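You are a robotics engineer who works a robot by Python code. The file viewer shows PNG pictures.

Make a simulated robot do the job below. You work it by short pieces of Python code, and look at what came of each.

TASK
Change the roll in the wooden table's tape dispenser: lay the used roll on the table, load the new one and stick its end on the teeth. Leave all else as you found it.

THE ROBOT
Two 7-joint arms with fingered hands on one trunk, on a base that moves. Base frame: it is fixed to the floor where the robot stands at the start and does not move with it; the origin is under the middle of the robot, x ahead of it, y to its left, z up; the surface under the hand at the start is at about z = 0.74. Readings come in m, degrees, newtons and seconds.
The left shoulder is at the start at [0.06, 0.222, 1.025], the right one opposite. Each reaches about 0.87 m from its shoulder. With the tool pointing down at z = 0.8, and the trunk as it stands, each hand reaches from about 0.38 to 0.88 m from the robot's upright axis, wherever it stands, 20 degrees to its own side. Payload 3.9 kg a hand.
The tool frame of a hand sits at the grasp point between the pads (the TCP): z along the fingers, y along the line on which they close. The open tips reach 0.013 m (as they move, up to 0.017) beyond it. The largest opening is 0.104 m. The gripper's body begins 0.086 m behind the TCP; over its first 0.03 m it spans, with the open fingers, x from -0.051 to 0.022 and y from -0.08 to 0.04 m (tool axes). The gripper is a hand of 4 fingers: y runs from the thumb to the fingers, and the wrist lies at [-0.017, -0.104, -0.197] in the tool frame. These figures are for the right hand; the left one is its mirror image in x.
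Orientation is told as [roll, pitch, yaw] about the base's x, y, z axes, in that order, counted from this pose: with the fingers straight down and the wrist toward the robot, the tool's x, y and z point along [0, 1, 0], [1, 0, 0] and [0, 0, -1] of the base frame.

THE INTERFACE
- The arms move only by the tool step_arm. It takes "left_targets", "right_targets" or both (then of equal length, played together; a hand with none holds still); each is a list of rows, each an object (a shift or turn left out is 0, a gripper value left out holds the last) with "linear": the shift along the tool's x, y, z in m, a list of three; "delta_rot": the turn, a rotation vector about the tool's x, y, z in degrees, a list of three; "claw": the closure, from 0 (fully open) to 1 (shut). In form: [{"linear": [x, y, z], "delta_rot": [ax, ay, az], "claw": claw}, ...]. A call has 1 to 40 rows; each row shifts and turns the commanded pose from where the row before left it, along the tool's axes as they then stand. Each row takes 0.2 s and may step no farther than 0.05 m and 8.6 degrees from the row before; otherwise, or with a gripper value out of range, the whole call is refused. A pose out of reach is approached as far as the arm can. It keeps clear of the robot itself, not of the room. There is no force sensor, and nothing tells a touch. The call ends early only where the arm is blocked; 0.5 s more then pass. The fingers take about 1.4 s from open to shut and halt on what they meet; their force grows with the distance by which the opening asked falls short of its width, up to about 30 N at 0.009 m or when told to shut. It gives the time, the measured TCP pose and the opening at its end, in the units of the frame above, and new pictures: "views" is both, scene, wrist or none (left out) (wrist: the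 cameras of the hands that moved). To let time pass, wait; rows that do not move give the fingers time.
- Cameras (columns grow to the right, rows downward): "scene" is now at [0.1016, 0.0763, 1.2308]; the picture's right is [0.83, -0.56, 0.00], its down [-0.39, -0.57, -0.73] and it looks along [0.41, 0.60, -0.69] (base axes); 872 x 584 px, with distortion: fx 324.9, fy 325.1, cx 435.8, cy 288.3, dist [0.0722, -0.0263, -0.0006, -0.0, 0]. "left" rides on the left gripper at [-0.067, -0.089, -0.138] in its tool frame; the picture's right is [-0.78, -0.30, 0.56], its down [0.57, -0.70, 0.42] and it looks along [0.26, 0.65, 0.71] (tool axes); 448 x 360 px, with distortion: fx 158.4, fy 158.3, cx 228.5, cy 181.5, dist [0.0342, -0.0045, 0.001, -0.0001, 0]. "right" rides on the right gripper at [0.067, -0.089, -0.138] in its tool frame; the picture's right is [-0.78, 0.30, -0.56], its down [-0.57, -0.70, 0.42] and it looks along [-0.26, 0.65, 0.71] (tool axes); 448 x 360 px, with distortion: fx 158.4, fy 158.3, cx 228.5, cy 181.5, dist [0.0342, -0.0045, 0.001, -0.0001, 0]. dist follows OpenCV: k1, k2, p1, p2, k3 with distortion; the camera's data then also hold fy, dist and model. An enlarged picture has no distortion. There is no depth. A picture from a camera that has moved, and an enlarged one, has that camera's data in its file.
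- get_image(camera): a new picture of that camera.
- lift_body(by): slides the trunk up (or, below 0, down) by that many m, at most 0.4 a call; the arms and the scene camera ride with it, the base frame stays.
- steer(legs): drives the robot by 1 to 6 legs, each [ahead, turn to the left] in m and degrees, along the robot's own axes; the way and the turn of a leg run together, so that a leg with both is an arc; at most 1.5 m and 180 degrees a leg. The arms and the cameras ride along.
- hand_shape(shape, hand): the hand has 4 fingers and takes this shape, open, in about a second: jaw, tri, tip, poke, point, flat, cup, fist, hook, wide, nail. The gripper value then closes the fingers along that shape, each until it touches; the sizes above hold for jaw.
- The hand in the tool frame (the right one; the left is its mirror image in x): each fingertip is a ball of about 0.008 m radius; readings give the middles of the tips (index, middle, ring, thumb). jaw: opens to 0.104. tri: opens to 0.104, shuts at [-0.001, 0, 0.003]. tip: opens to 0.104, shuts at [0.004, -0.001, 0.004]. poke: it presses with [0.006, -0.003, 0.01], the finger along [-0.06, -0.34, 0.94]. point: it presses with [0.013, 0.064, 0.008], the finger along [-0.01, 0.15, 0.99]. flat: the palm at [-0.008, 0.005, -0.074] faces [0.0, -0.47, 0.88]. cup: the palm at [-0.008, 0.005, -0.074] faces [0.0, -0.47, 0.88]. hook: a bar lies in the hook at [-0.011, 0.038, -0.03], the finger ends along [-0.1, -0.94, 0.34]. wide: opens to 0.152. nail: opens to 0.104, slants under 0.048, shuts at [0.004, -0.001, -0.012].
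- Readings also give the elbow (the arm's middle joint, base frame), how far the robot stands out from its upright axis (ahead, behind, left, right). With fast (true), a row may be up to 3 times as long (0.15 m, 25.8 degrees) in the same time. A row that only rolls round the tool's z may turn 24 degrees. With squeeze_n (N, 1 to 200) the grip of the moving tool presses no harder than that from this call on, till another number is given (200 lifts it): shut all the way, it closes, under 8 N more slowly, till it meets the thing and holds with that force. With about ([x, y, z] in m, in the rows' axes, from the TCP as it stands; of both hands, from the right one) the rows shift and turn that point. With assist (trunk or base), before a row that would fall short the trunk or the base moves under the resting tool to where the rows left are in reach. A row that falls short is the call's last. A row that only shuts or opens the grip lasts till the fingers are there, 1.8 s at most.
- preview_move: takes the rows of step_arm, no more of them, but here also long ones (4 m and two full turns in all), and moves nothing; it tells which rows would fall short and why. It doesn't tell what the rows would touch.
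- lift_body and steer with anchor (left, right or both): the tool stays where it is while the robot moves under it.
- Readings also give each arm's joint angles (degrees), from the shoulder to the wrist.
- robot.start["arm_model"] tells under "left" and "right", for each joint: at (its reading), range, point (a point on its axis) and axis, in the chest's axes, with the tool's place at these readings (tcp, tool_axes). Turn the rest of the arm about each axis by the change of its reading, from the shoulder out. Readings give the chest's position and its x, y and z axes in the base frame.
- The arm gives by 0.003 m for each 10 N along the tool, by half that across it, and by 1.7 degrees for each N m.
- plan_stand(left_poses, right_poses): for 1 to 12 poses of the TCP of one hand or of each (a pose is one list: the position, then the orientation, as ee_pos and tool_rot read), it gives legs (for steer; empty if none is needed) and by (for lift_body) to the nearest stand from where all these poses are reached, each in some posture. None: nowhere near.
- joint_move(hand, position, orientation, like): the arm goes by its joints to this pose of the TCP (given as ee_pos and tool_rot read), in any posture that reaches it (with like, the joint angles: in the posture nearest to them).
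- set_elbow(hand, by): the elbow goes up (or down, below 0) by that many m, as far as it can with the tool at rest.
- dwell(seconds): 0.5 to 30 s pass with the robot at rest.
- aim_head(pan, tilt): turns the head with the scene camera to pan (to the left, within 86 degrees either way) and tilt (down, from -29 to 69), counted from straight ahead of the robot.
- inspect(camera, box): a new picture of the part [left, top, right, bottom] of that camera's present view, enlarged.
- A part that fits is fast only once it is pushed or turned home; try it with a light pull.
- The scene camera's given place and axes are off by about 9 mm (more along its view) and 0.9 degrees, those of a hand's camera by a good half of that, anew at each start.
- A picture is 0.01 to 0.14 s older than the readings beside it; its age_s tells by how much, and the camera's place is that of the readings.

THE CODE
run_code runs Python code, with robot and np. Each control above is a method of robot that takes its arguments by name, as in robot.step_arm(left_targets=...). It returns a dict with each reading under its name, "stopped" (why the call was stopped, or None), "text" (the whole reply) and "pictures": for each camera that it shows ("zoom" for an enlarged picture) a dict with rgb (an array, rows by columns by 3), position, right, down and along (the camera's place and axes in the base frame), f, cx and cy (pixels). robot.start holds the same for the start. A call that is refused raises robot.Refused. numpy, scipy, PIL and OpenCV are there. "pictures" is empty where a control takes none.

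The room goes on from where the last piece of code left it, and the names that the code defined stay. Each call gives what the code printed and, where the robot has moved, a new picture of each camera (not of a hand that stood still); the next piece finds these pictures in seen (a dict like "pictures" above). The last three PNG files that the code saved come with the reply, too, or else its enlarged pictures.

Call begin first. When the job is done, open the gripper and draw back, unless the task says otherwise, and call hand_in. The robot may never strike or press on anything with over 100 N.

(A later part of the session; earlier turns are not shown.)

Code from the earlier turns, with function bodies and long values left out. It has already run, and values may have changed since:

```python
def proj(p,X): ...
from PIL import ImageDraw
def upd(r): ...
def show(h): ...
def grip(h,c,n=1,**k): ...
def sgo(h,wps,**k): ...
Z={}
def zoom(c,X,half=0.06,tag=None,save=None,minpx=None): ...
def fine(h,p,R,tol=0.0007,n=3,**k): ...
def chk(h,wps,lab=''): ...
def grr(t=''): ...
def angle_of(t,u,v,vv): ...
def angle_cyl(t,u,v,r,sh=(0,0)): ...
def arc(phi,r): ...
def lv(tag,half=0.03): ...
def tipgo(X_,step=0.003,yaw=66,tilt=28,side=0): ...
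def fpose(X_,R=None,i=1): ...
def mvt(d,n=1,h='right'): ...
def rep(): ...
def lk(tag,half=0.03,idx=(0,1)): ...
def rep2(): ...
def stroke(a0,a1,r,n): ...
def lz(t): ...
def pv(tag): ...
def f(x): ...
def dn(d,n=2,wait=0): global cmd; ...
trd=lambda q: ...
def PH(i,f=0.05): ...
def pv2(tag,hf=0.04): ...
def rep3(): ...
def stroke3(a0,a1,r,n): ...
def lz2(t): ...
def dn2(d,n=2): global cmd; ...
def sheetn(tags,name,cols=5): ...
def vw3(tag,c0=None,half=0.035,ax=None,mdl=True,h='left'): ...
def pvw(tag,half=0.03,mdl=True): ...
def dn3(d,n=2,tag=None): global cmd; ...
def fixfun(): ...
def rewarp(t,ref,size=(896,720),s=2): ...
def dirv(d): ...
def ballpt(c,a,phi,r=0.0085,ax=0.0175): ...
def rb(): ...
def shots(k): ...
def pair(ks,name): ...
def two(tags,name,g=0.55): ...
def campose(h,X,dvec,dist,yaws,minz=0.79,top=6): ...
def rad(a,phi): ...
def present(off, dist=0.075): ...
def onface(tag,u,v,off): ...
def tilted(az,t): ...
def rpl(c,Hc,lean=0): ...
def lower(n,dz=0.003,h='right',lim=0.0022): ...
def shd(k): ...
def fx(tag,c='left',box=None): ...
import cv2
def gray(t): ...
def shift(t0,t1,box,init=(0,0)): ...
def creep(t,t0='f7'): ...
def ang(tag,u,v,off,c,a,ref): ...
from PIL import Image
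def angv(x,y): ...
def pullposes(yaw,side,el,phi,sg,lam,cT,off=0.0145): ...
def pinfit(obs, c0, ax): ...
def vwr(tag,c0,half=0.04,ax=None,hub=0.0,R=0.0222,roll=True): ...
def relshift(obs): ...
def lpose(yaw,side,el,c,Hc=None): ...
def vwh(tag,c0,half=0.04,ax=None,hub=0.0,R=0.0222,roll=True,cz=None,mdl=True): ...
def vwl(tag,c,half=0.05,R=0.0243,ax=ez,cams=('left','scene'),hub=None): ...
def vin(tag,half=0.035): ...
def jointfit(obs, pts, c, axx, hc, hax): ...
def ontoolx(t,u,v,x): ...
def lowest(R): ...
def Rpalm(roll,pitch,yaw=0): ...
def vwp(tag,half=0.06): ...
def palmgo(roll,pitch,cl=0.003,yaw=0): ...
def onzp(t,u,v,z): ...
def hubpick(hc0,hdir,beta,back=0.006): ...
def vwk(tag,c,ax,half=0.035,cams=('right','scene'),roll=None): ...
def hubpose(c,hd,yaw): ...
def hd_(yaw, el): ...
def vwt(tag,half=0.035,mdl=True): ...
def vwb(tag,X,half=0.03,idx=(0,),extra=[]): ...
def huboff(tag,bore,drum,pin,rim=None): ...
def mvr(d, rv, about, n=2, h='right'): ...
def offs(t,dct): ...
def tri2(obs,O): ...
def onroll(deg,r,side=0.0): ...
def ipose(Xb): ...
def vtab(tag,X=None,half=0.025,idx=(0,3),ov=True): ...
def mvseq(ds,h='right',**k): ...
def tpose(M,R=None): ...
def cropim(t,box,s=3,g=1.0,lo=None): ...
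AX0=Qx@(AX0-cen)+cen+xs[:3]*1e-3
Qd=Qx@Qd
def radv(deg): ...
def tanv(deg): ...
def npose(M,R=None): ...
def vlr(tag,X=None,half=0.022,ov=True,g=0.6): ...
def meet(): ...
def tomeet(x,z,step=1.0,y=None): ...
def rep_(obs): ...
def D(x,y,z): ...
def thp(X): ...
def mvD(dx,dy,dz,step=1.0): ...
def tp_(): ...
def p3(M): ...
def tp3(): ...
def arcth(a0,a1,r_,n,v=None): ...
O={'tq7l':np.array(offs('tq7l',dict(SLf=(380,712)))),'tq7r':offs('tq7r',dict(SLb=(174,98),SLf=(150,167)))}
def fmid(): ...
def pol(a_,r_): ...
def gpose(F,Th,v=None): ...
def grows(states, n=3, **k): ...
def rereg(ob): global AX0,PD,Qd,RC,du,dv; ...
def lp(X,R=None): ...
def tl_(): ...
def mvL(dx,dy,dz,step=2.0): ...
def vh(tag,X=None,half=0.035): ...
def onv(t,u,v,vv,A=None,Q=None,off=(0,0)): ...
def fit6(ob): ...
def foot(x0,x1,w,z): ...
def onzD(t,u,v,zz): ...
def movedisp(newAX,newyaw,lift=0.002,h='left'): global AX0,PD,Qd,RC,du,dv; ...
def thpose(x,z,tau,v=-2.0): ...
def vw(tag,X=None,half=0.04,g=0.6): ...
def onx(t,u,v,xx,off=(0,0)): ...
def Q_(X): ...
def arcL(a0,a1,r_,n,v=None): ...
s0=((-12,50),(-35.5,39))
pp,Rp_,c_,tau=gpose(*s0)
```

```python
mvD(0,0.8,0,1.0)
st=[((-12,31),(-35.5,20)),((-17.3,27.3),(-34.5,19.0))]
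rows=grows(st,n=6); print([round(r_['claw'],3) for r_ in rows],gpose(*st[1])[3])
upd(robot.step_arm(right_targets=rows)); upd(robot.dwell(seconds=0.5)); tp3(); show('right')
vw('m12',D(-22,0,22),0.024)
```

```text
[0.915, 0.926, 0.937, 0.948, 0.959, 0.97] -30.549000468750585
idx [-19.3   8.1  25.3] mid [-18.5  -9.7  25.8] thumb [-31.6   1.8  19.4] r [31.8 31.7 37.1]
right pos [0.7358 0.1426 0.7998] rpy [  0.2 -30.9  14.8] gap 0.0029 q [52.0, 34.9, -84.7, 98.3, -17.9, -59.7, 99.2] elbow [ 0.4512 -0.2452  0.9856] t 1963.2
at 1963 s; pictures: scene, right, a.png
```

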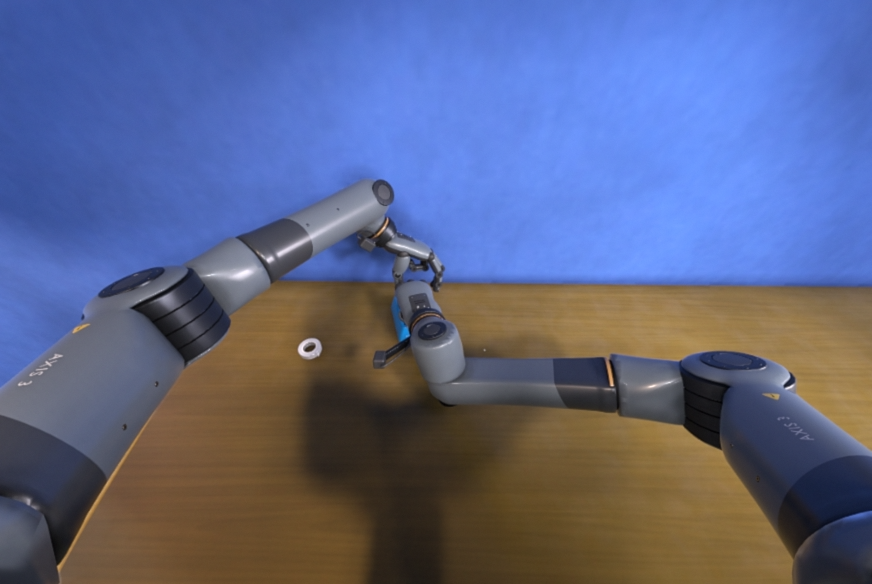

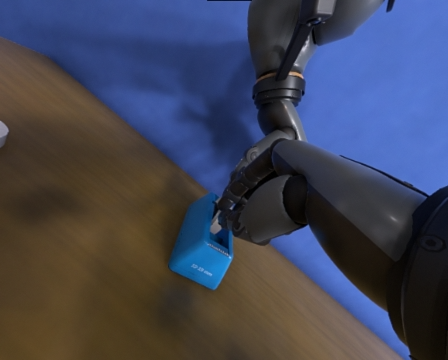

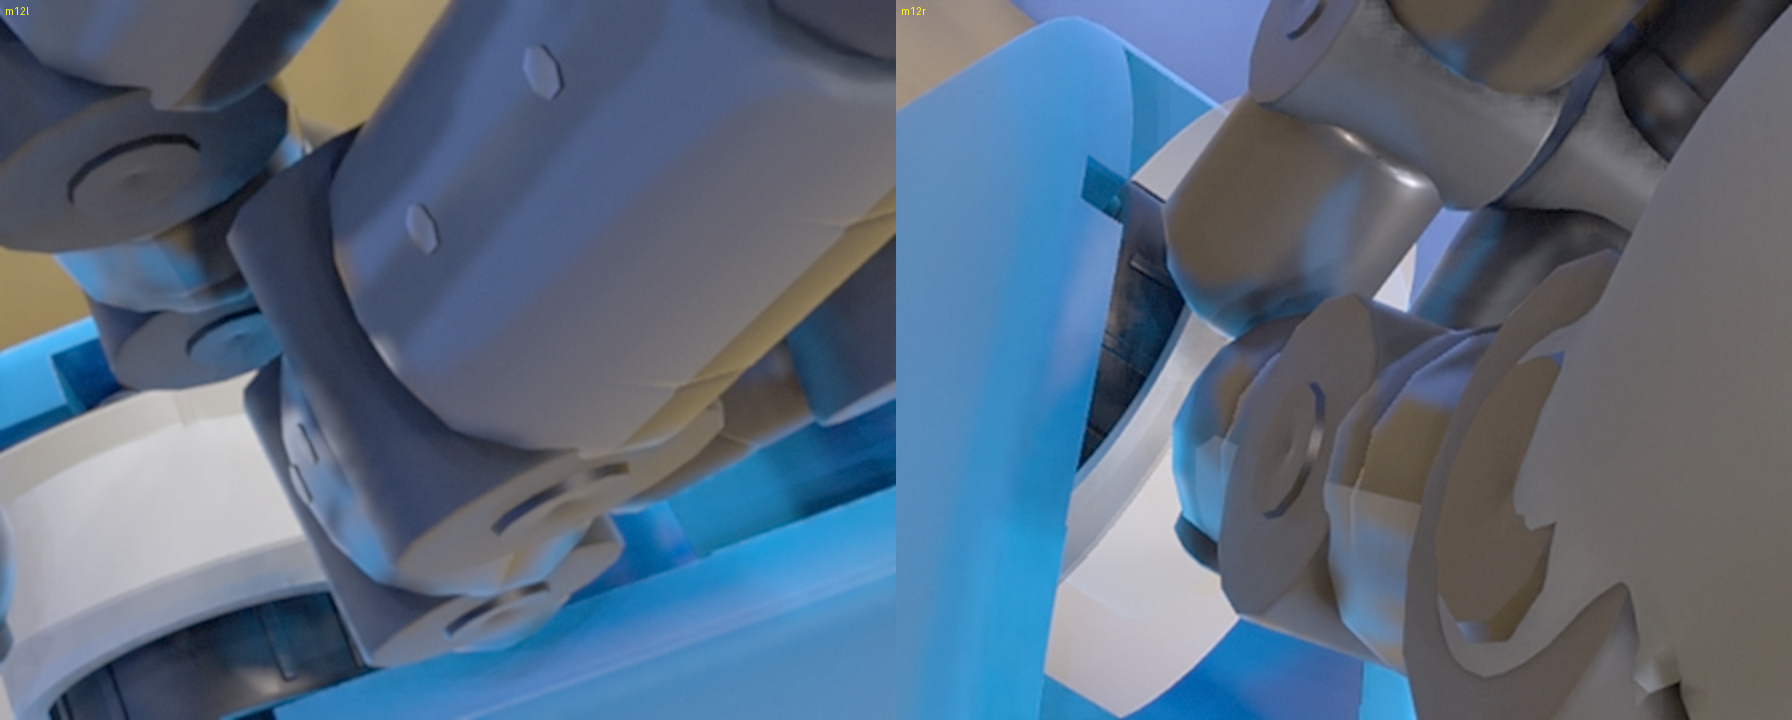

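```python
grip('right',1,1,squeeze_n=16); upd(robot.dwell(seconds=0.6)); tp3(); show('right')
mvL(4,0,10,2.0)
t=tl_()[3]; mvL(20-t[0],36.5-t[1],0,4.0); t=tl_()[3]
mvL(16-t[0],37.5-t[1],-8-t[2],4.0); tl_()
vw('m13',D(-15,0,15),0.045)
```

```text
idx [-19.1   6.3  26.1] mid [-21.  -12.1  26.6] thumb [-29.7   0.6  21.9] r [32.4 34.  36.9]
right pos [0.7368 0.1413 0.8006] rpy [  0.2 -30.8  14.8] gap 0.0034 q [52.0, 34.9, -84.7, 98.2, -17.9, -59.7, 99.2] elbow [ 0.4512 -0.2452  0.9856] t 1964.7
L idx [ 14.7 -76.5  39.9] thumb [20.5 -3.2 37.9]
L idx [ 13.7 -35.5  40.2] thumb [19.5 37.9 38.2]
L idx [ 11.6 -35.   -6.1] thumb [17.6 38.3 -7.8]
at 1972 s; pictures: scene, left, a.png
```

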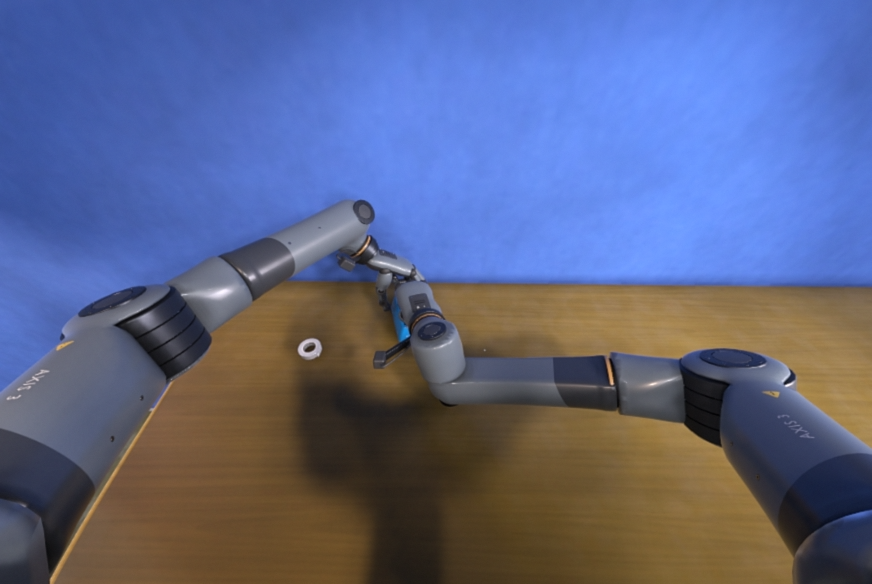

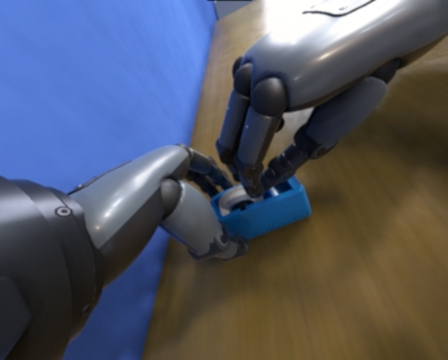

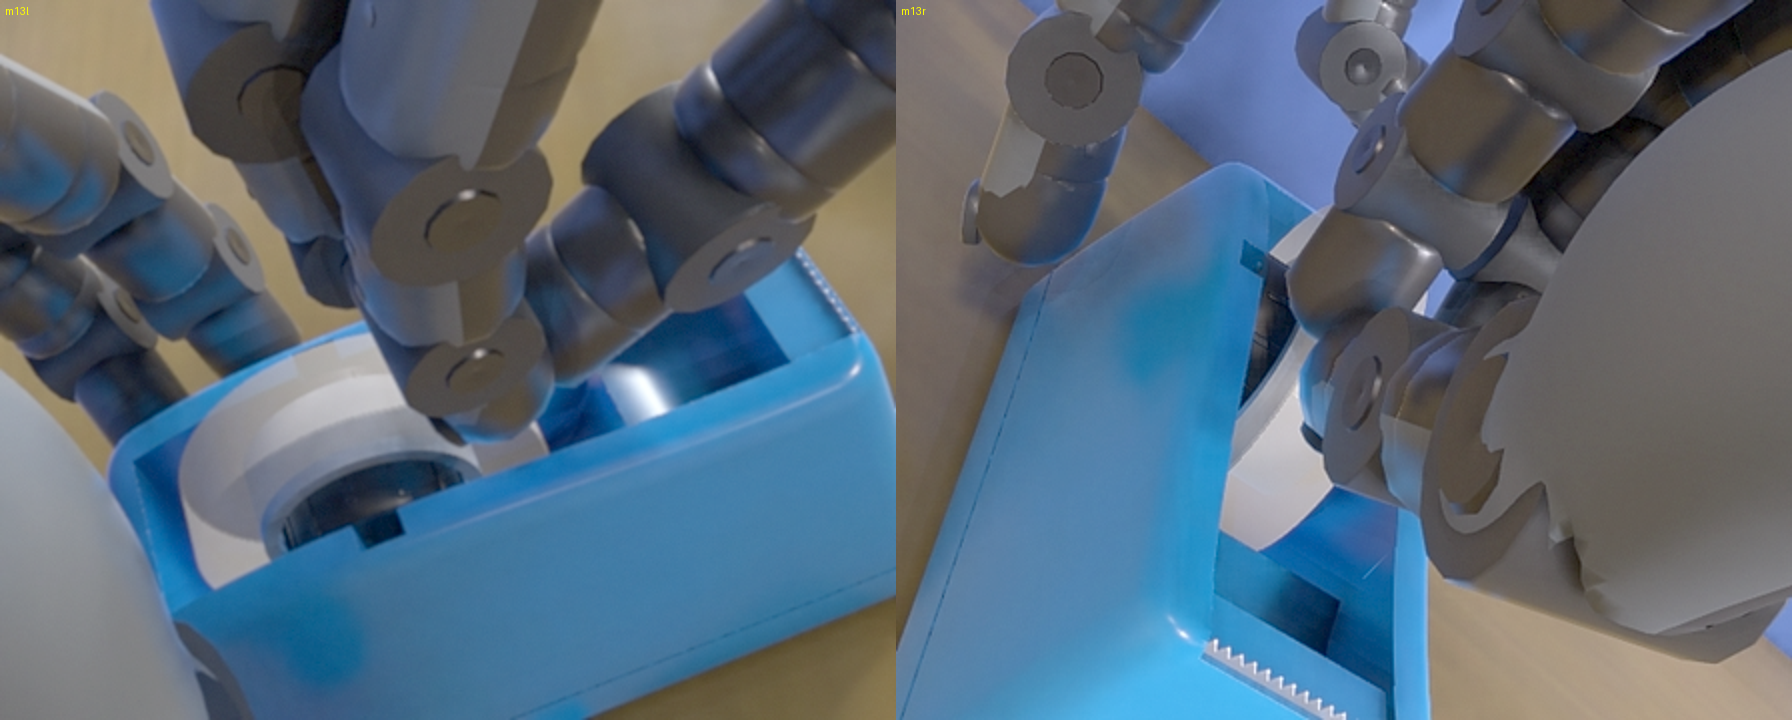

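```python
mvL(-1.5,-1.3,0.5,1.0)
grip('left',1,1,squeeze_n=22); upd(robot.dwell(seconds=0.6)); tl_()
vw('m14',D(-25,0,12),0.036)
mvD(-5,0,-2.5,1.0); mvD(-4,0,-0.7,1.0); tp3()
vw('m15',D(-25,0,12),0.036)
two(['m14l','m14r','m15l','m15r'],'a.png',0.6)
```

```text
L idx [  8.9 -28.7  -6.2] thumb [15.9 27.4 -6.4]
idx [-27.    7.8  23.2] mid [-29.7 -10.2  22.2] thumb [-39.2   1.9  18.3] r [35.6 37.1 43.2]
at 1978 s; pictures: scene, right, left, a.png
```

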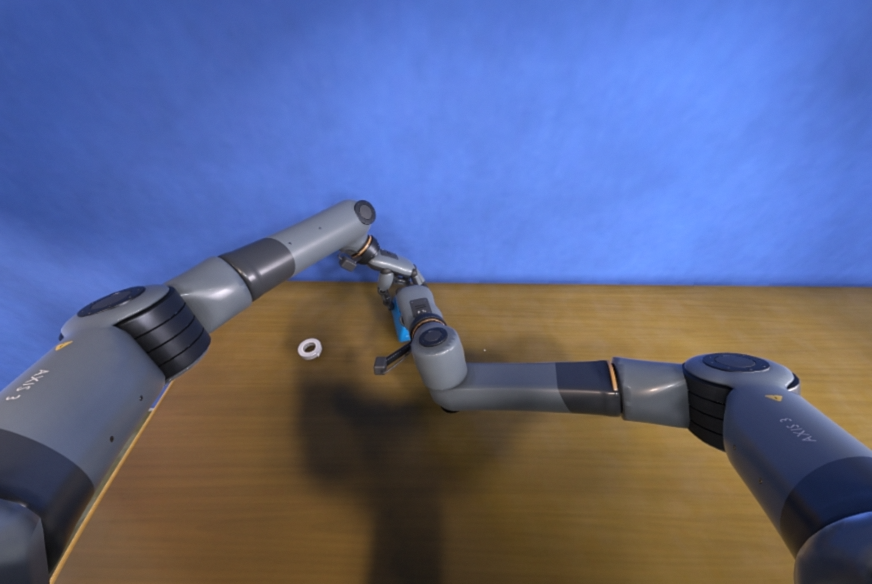

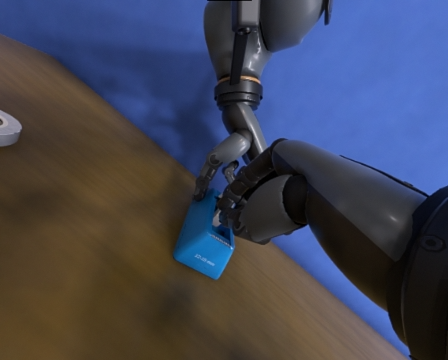

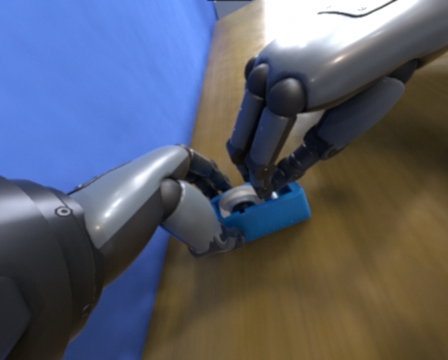

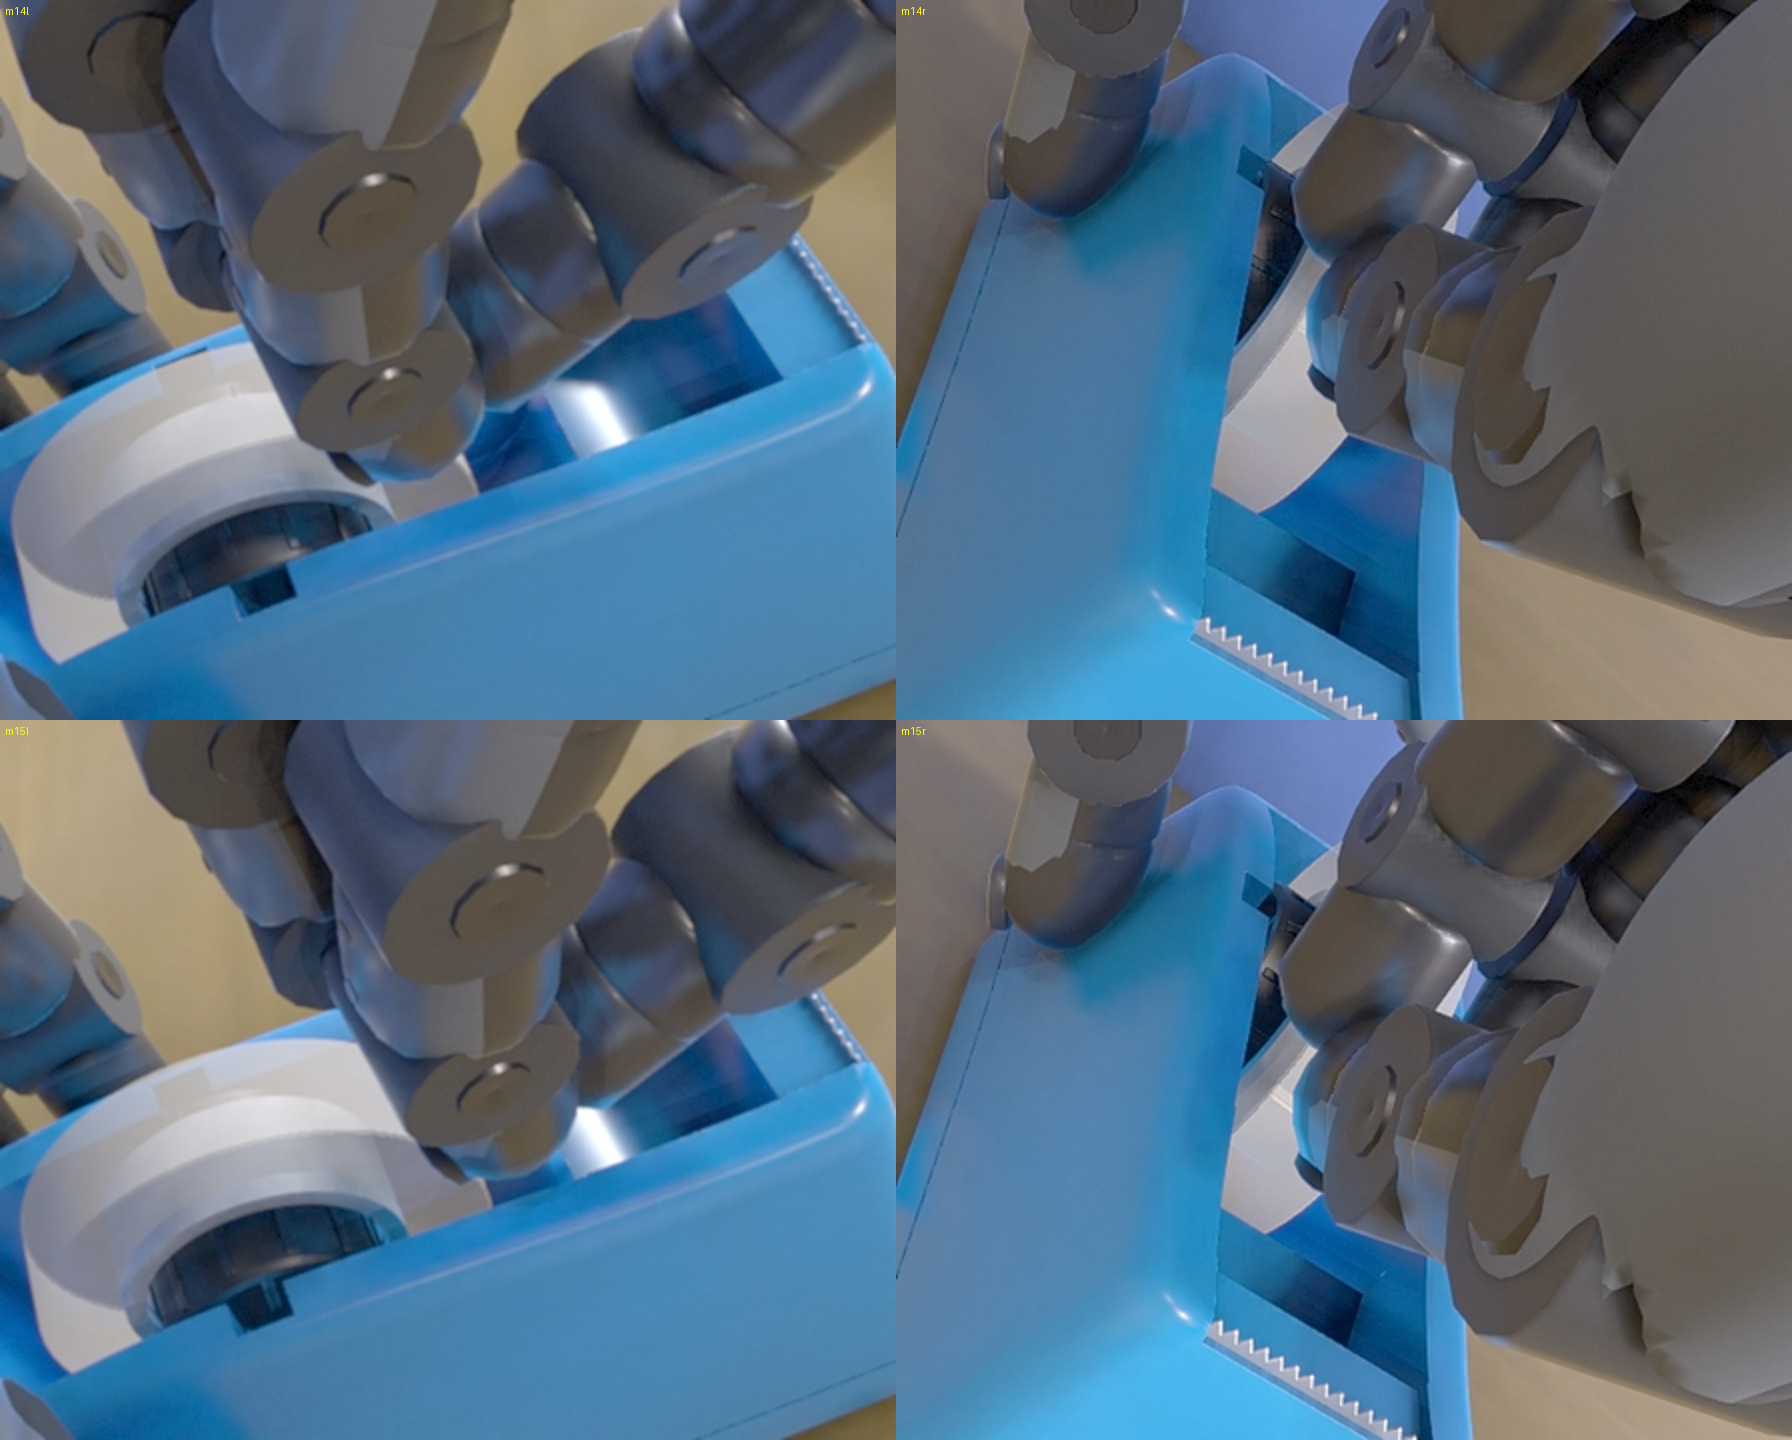

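```python
mvD(-7,-0.5,0,0.8); tp3(); show('right')
vw('m16',D(-30,0,12),0.036)
```

```text
idx [-33.5   8.   23.5] mid [-39.3 -11.4  21.8] thumb [-44.9   0.6  19.2] r [40.9 45.  48.8]
right pos [0.7219 0.1377 0.7973] rpy [  0.2 -30.8  14.8] gap 0.0017 q [51.0, 36.1, -85.6, 100.8, -19.3, -61.4, 100.0] elbow [ 0.4507 -0.2517  0.985 ] t 1980.0
at 1980 s; pictures: scene, right, a.png
```

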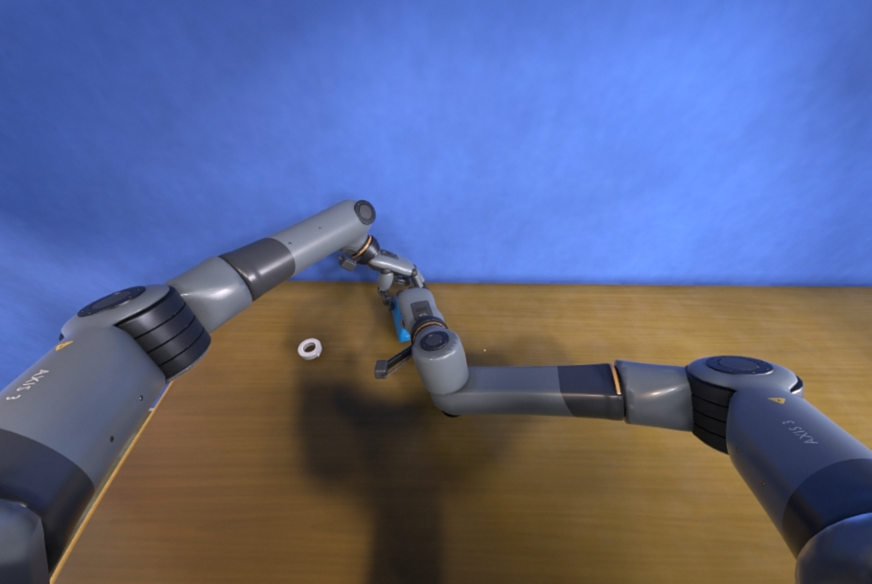

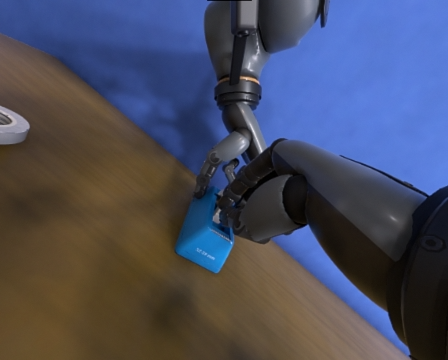

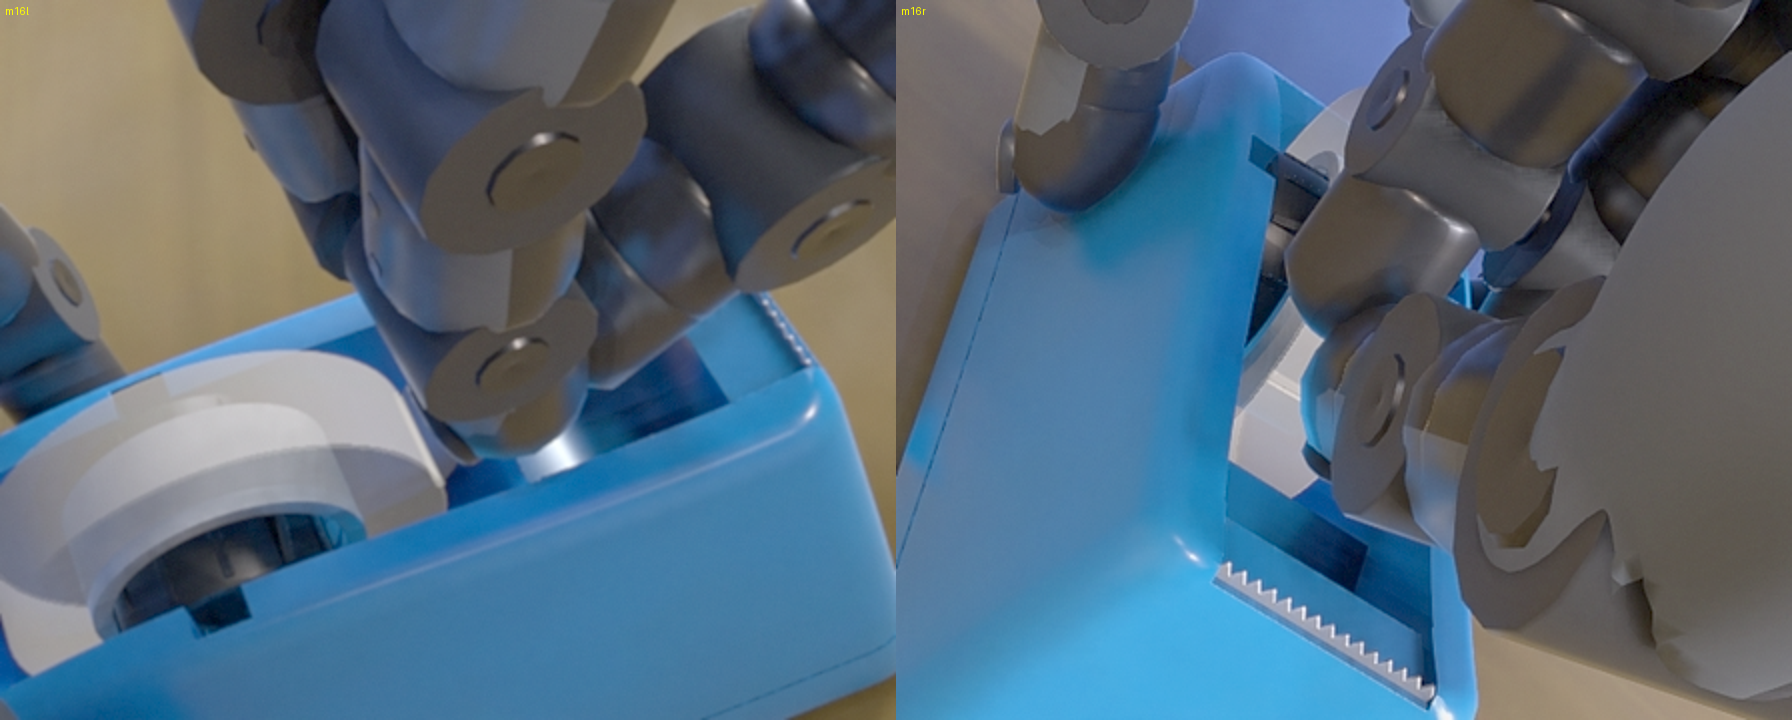

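```python
mvD(-6,0,0,0.8); tp3(); show('right')
vw('m17',D(-33,0,10),0.03)
```

```text
idx [-38.5   7.9  23.7] mid [-44.1 -11.1  22.5] thumb [-49.9   0.5  19.4] r [45.3 49.5 53.5]
right pos [0.7171 0.1364 0.7975] rpy [  0.3 -30.8  14.8] gap 0.0016 q [50.5, 36.6, -85.7, 102.0, -19.8, -62.0, 99.9] elbow [ 0.4435 -0.2583  0.9817] t 1981.8
at 1982 s; pictures: scene, right, a.png
```

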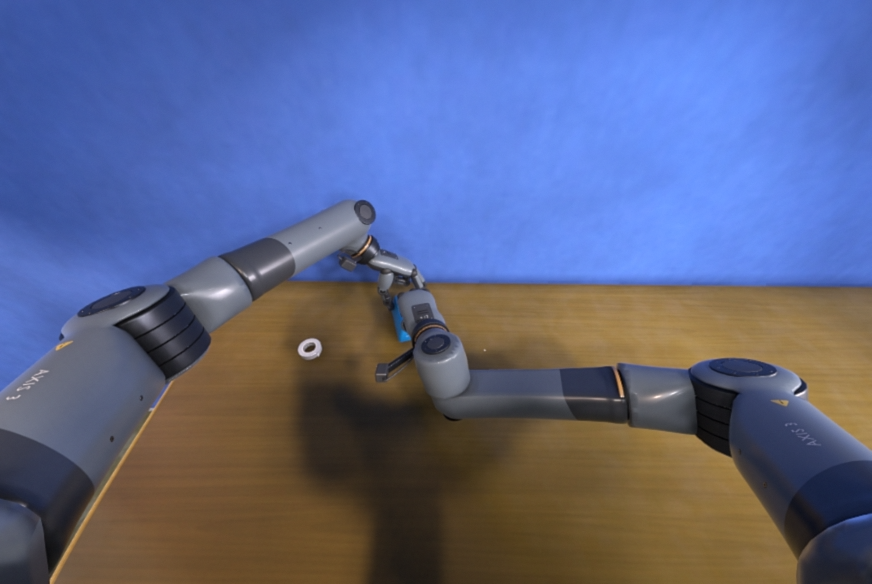

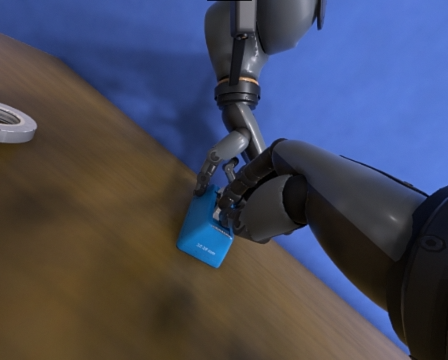

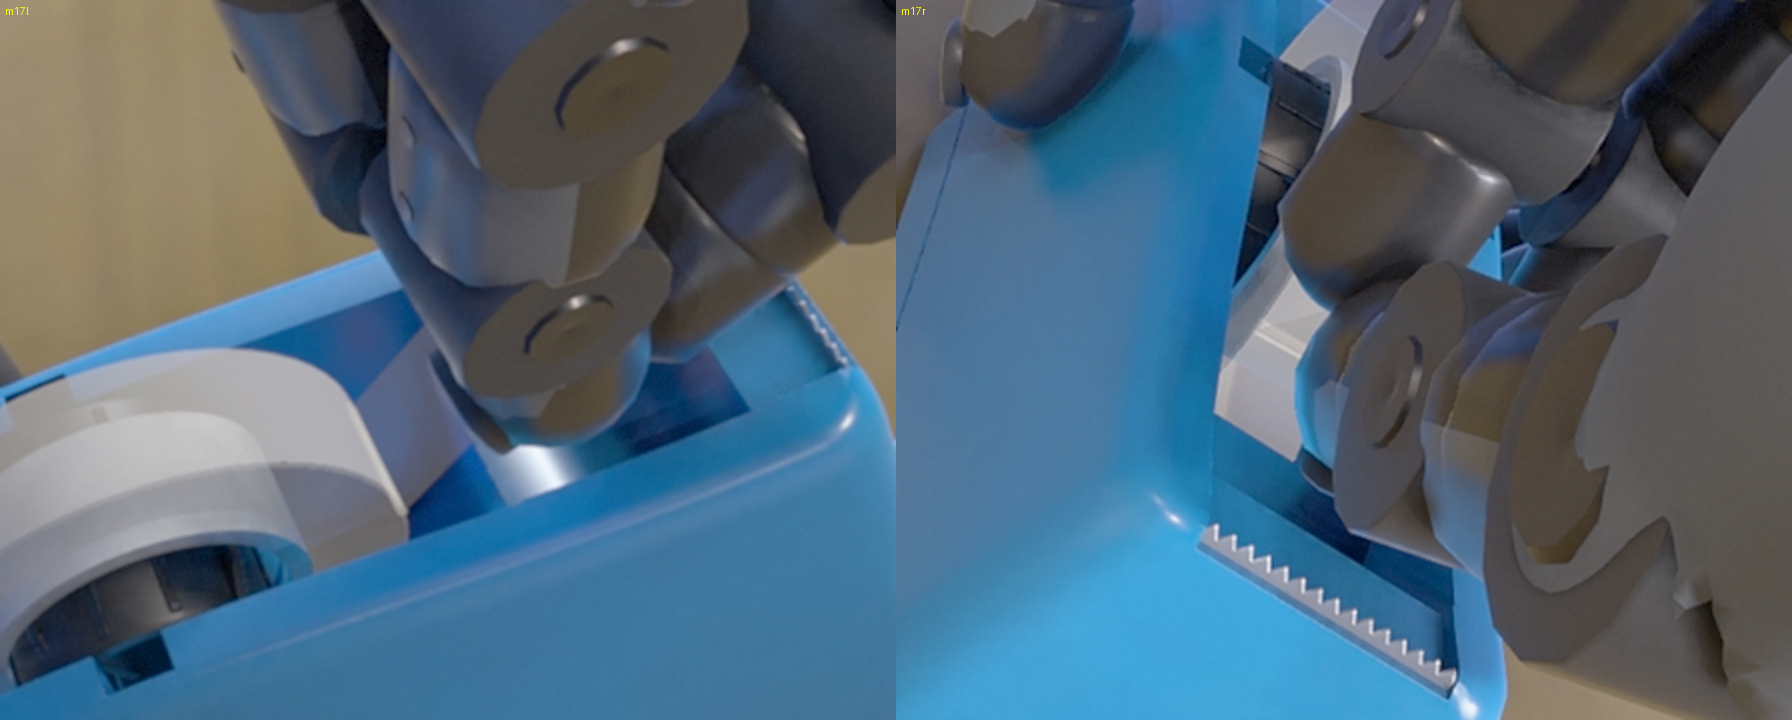

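```python
mvD(-8,0,0.3,0.8); tp3()
vw('m18',D(-42,0,10),0.034)
```

```text
idx [-45.8   8.1  23. ] mid [-52.7 -11.5  22.6] thumb [-58.7  -0.5  19.7] r [51.3 57.3 61.9]
at 1984 s; pictures: scene, right, a.png
```

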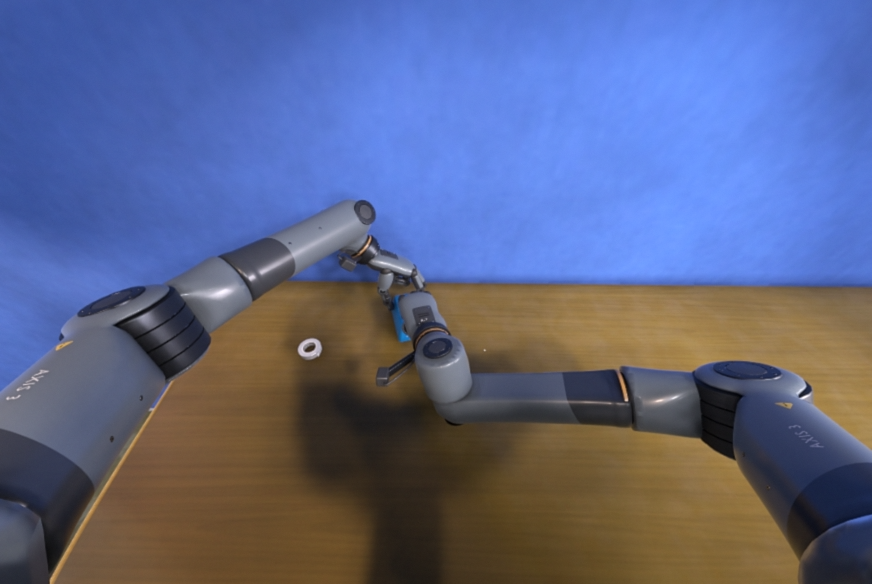

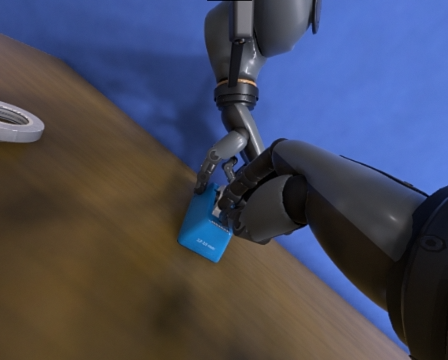

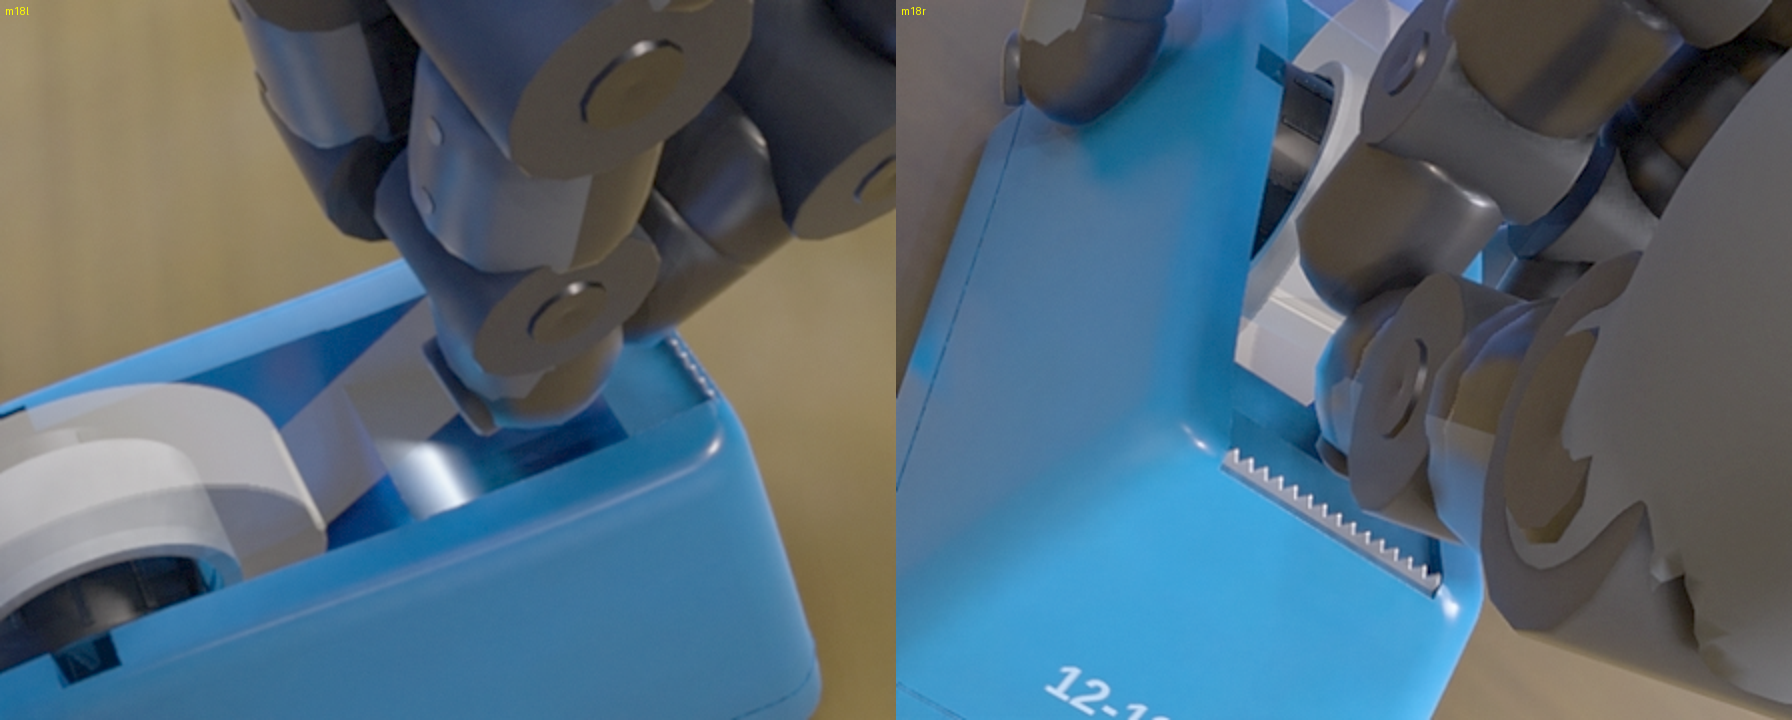

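```python
def rect(tag,x0,x1,z0,z1,v,s=14):
    z=Z[tag]; xs=np.arange(x0,x1,1/s)[::-1]; zs=np.arange(z1,z0,-1/s); XX,ZZ=np.meshgrid(xs,zs)
    P=AX0+(np.stack([XX,np.full_like(XX,v),ZZ],-1).reshape(-1,3)*1e-3)@Qd.T
    uv=proj(z,P).reshape(XX.shape+(2,)).astype(np.float32)
    im=cv2.remap(z['rgb'],uv[...,0],uv[...,1],cv2.INTER_CUBIC)
    im=Image.fromarray((255*(im/255.)**0.6).astype(np.uint8)); d=ImageDraw.Draw(im)
    for x in range(int(np.ceil(x0/10))*10,x1,10): d.line([((x1-x)*s,0),((x1-x)*s,8)],fill=(255,255,0)); d.text(((x1-x)*s+2,8),str(x),fill=(255,255,0))
    for zz in range(int(np.ceil(z0/10))*10,z1,10): d.line([(0,(z1-zz)*s),(8,(z1-zz)*s)],fill=(255,255,0)); d.text((10,(z1-zz)*s),str(zz),fill=(255,255,0))
    d.text((40,30),tag,fill=(255,0,0)); return im
ims=[rect(t,-55,10,-12,32,5.0,s=13) for t in ('m15l','m16l','m17l','m18l')]
o=Image.new('RGB',(ims[0].width*2,ims[0].height*2))
for i,im in enumerate(ims): o.paste(im,(im.width*(i%2),im.height*(i//2)))
o.save('a.png')
```

```text
at 1984 s; pictures: a.png
```

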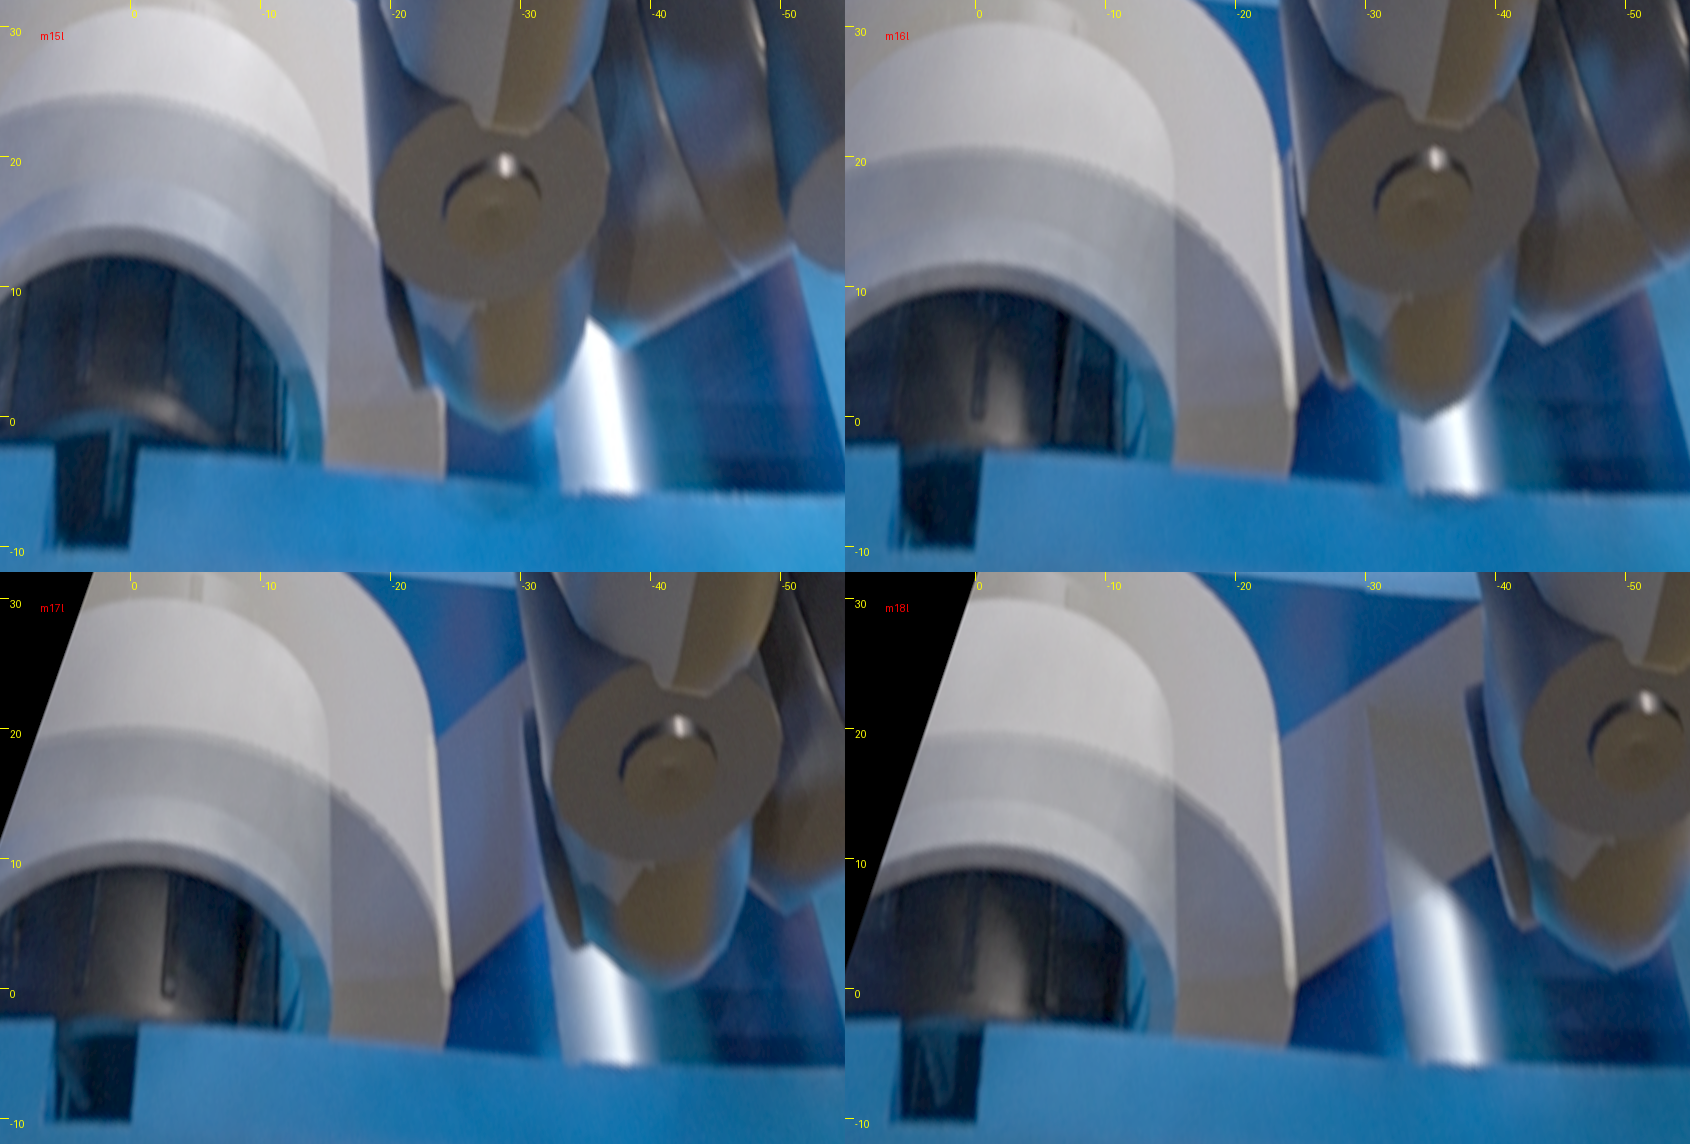

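```python
zoom('left',D(-8,5,8),0.022,'h0l',minpx=11)
mvD(-2,0,0,0.7); upd(robot.dwell(seconds=0.5)); zoom('left',D(-8,5,8),0.022,'h1l',minpx=11)
mvD(-2,0,0,0.7); upd(robot.dwell(seconds=0.5)); zoom('left',D(-8,5,8),0.022,'h2l',minpx=11)
tp3()
ims=[rect(t,-32,18,-12,16,5.0,s=22) for t in ('h0l','h1l','h2l')]
o=Image.new('RGB',(ims[0].width,ims[0].height*3))
for i,im in enumerate(ims): o.paste(im,(0,im.height*i))
o.save('a.png')
```

```text
idx [-51.9   6.7  22.7] mid [-56.7 -11.5  21.4] thumb [-64.1  -0.2  17.9] r [56.7 60.6 66.6]
at 1987 s; pictures: scene, right, a.png
```

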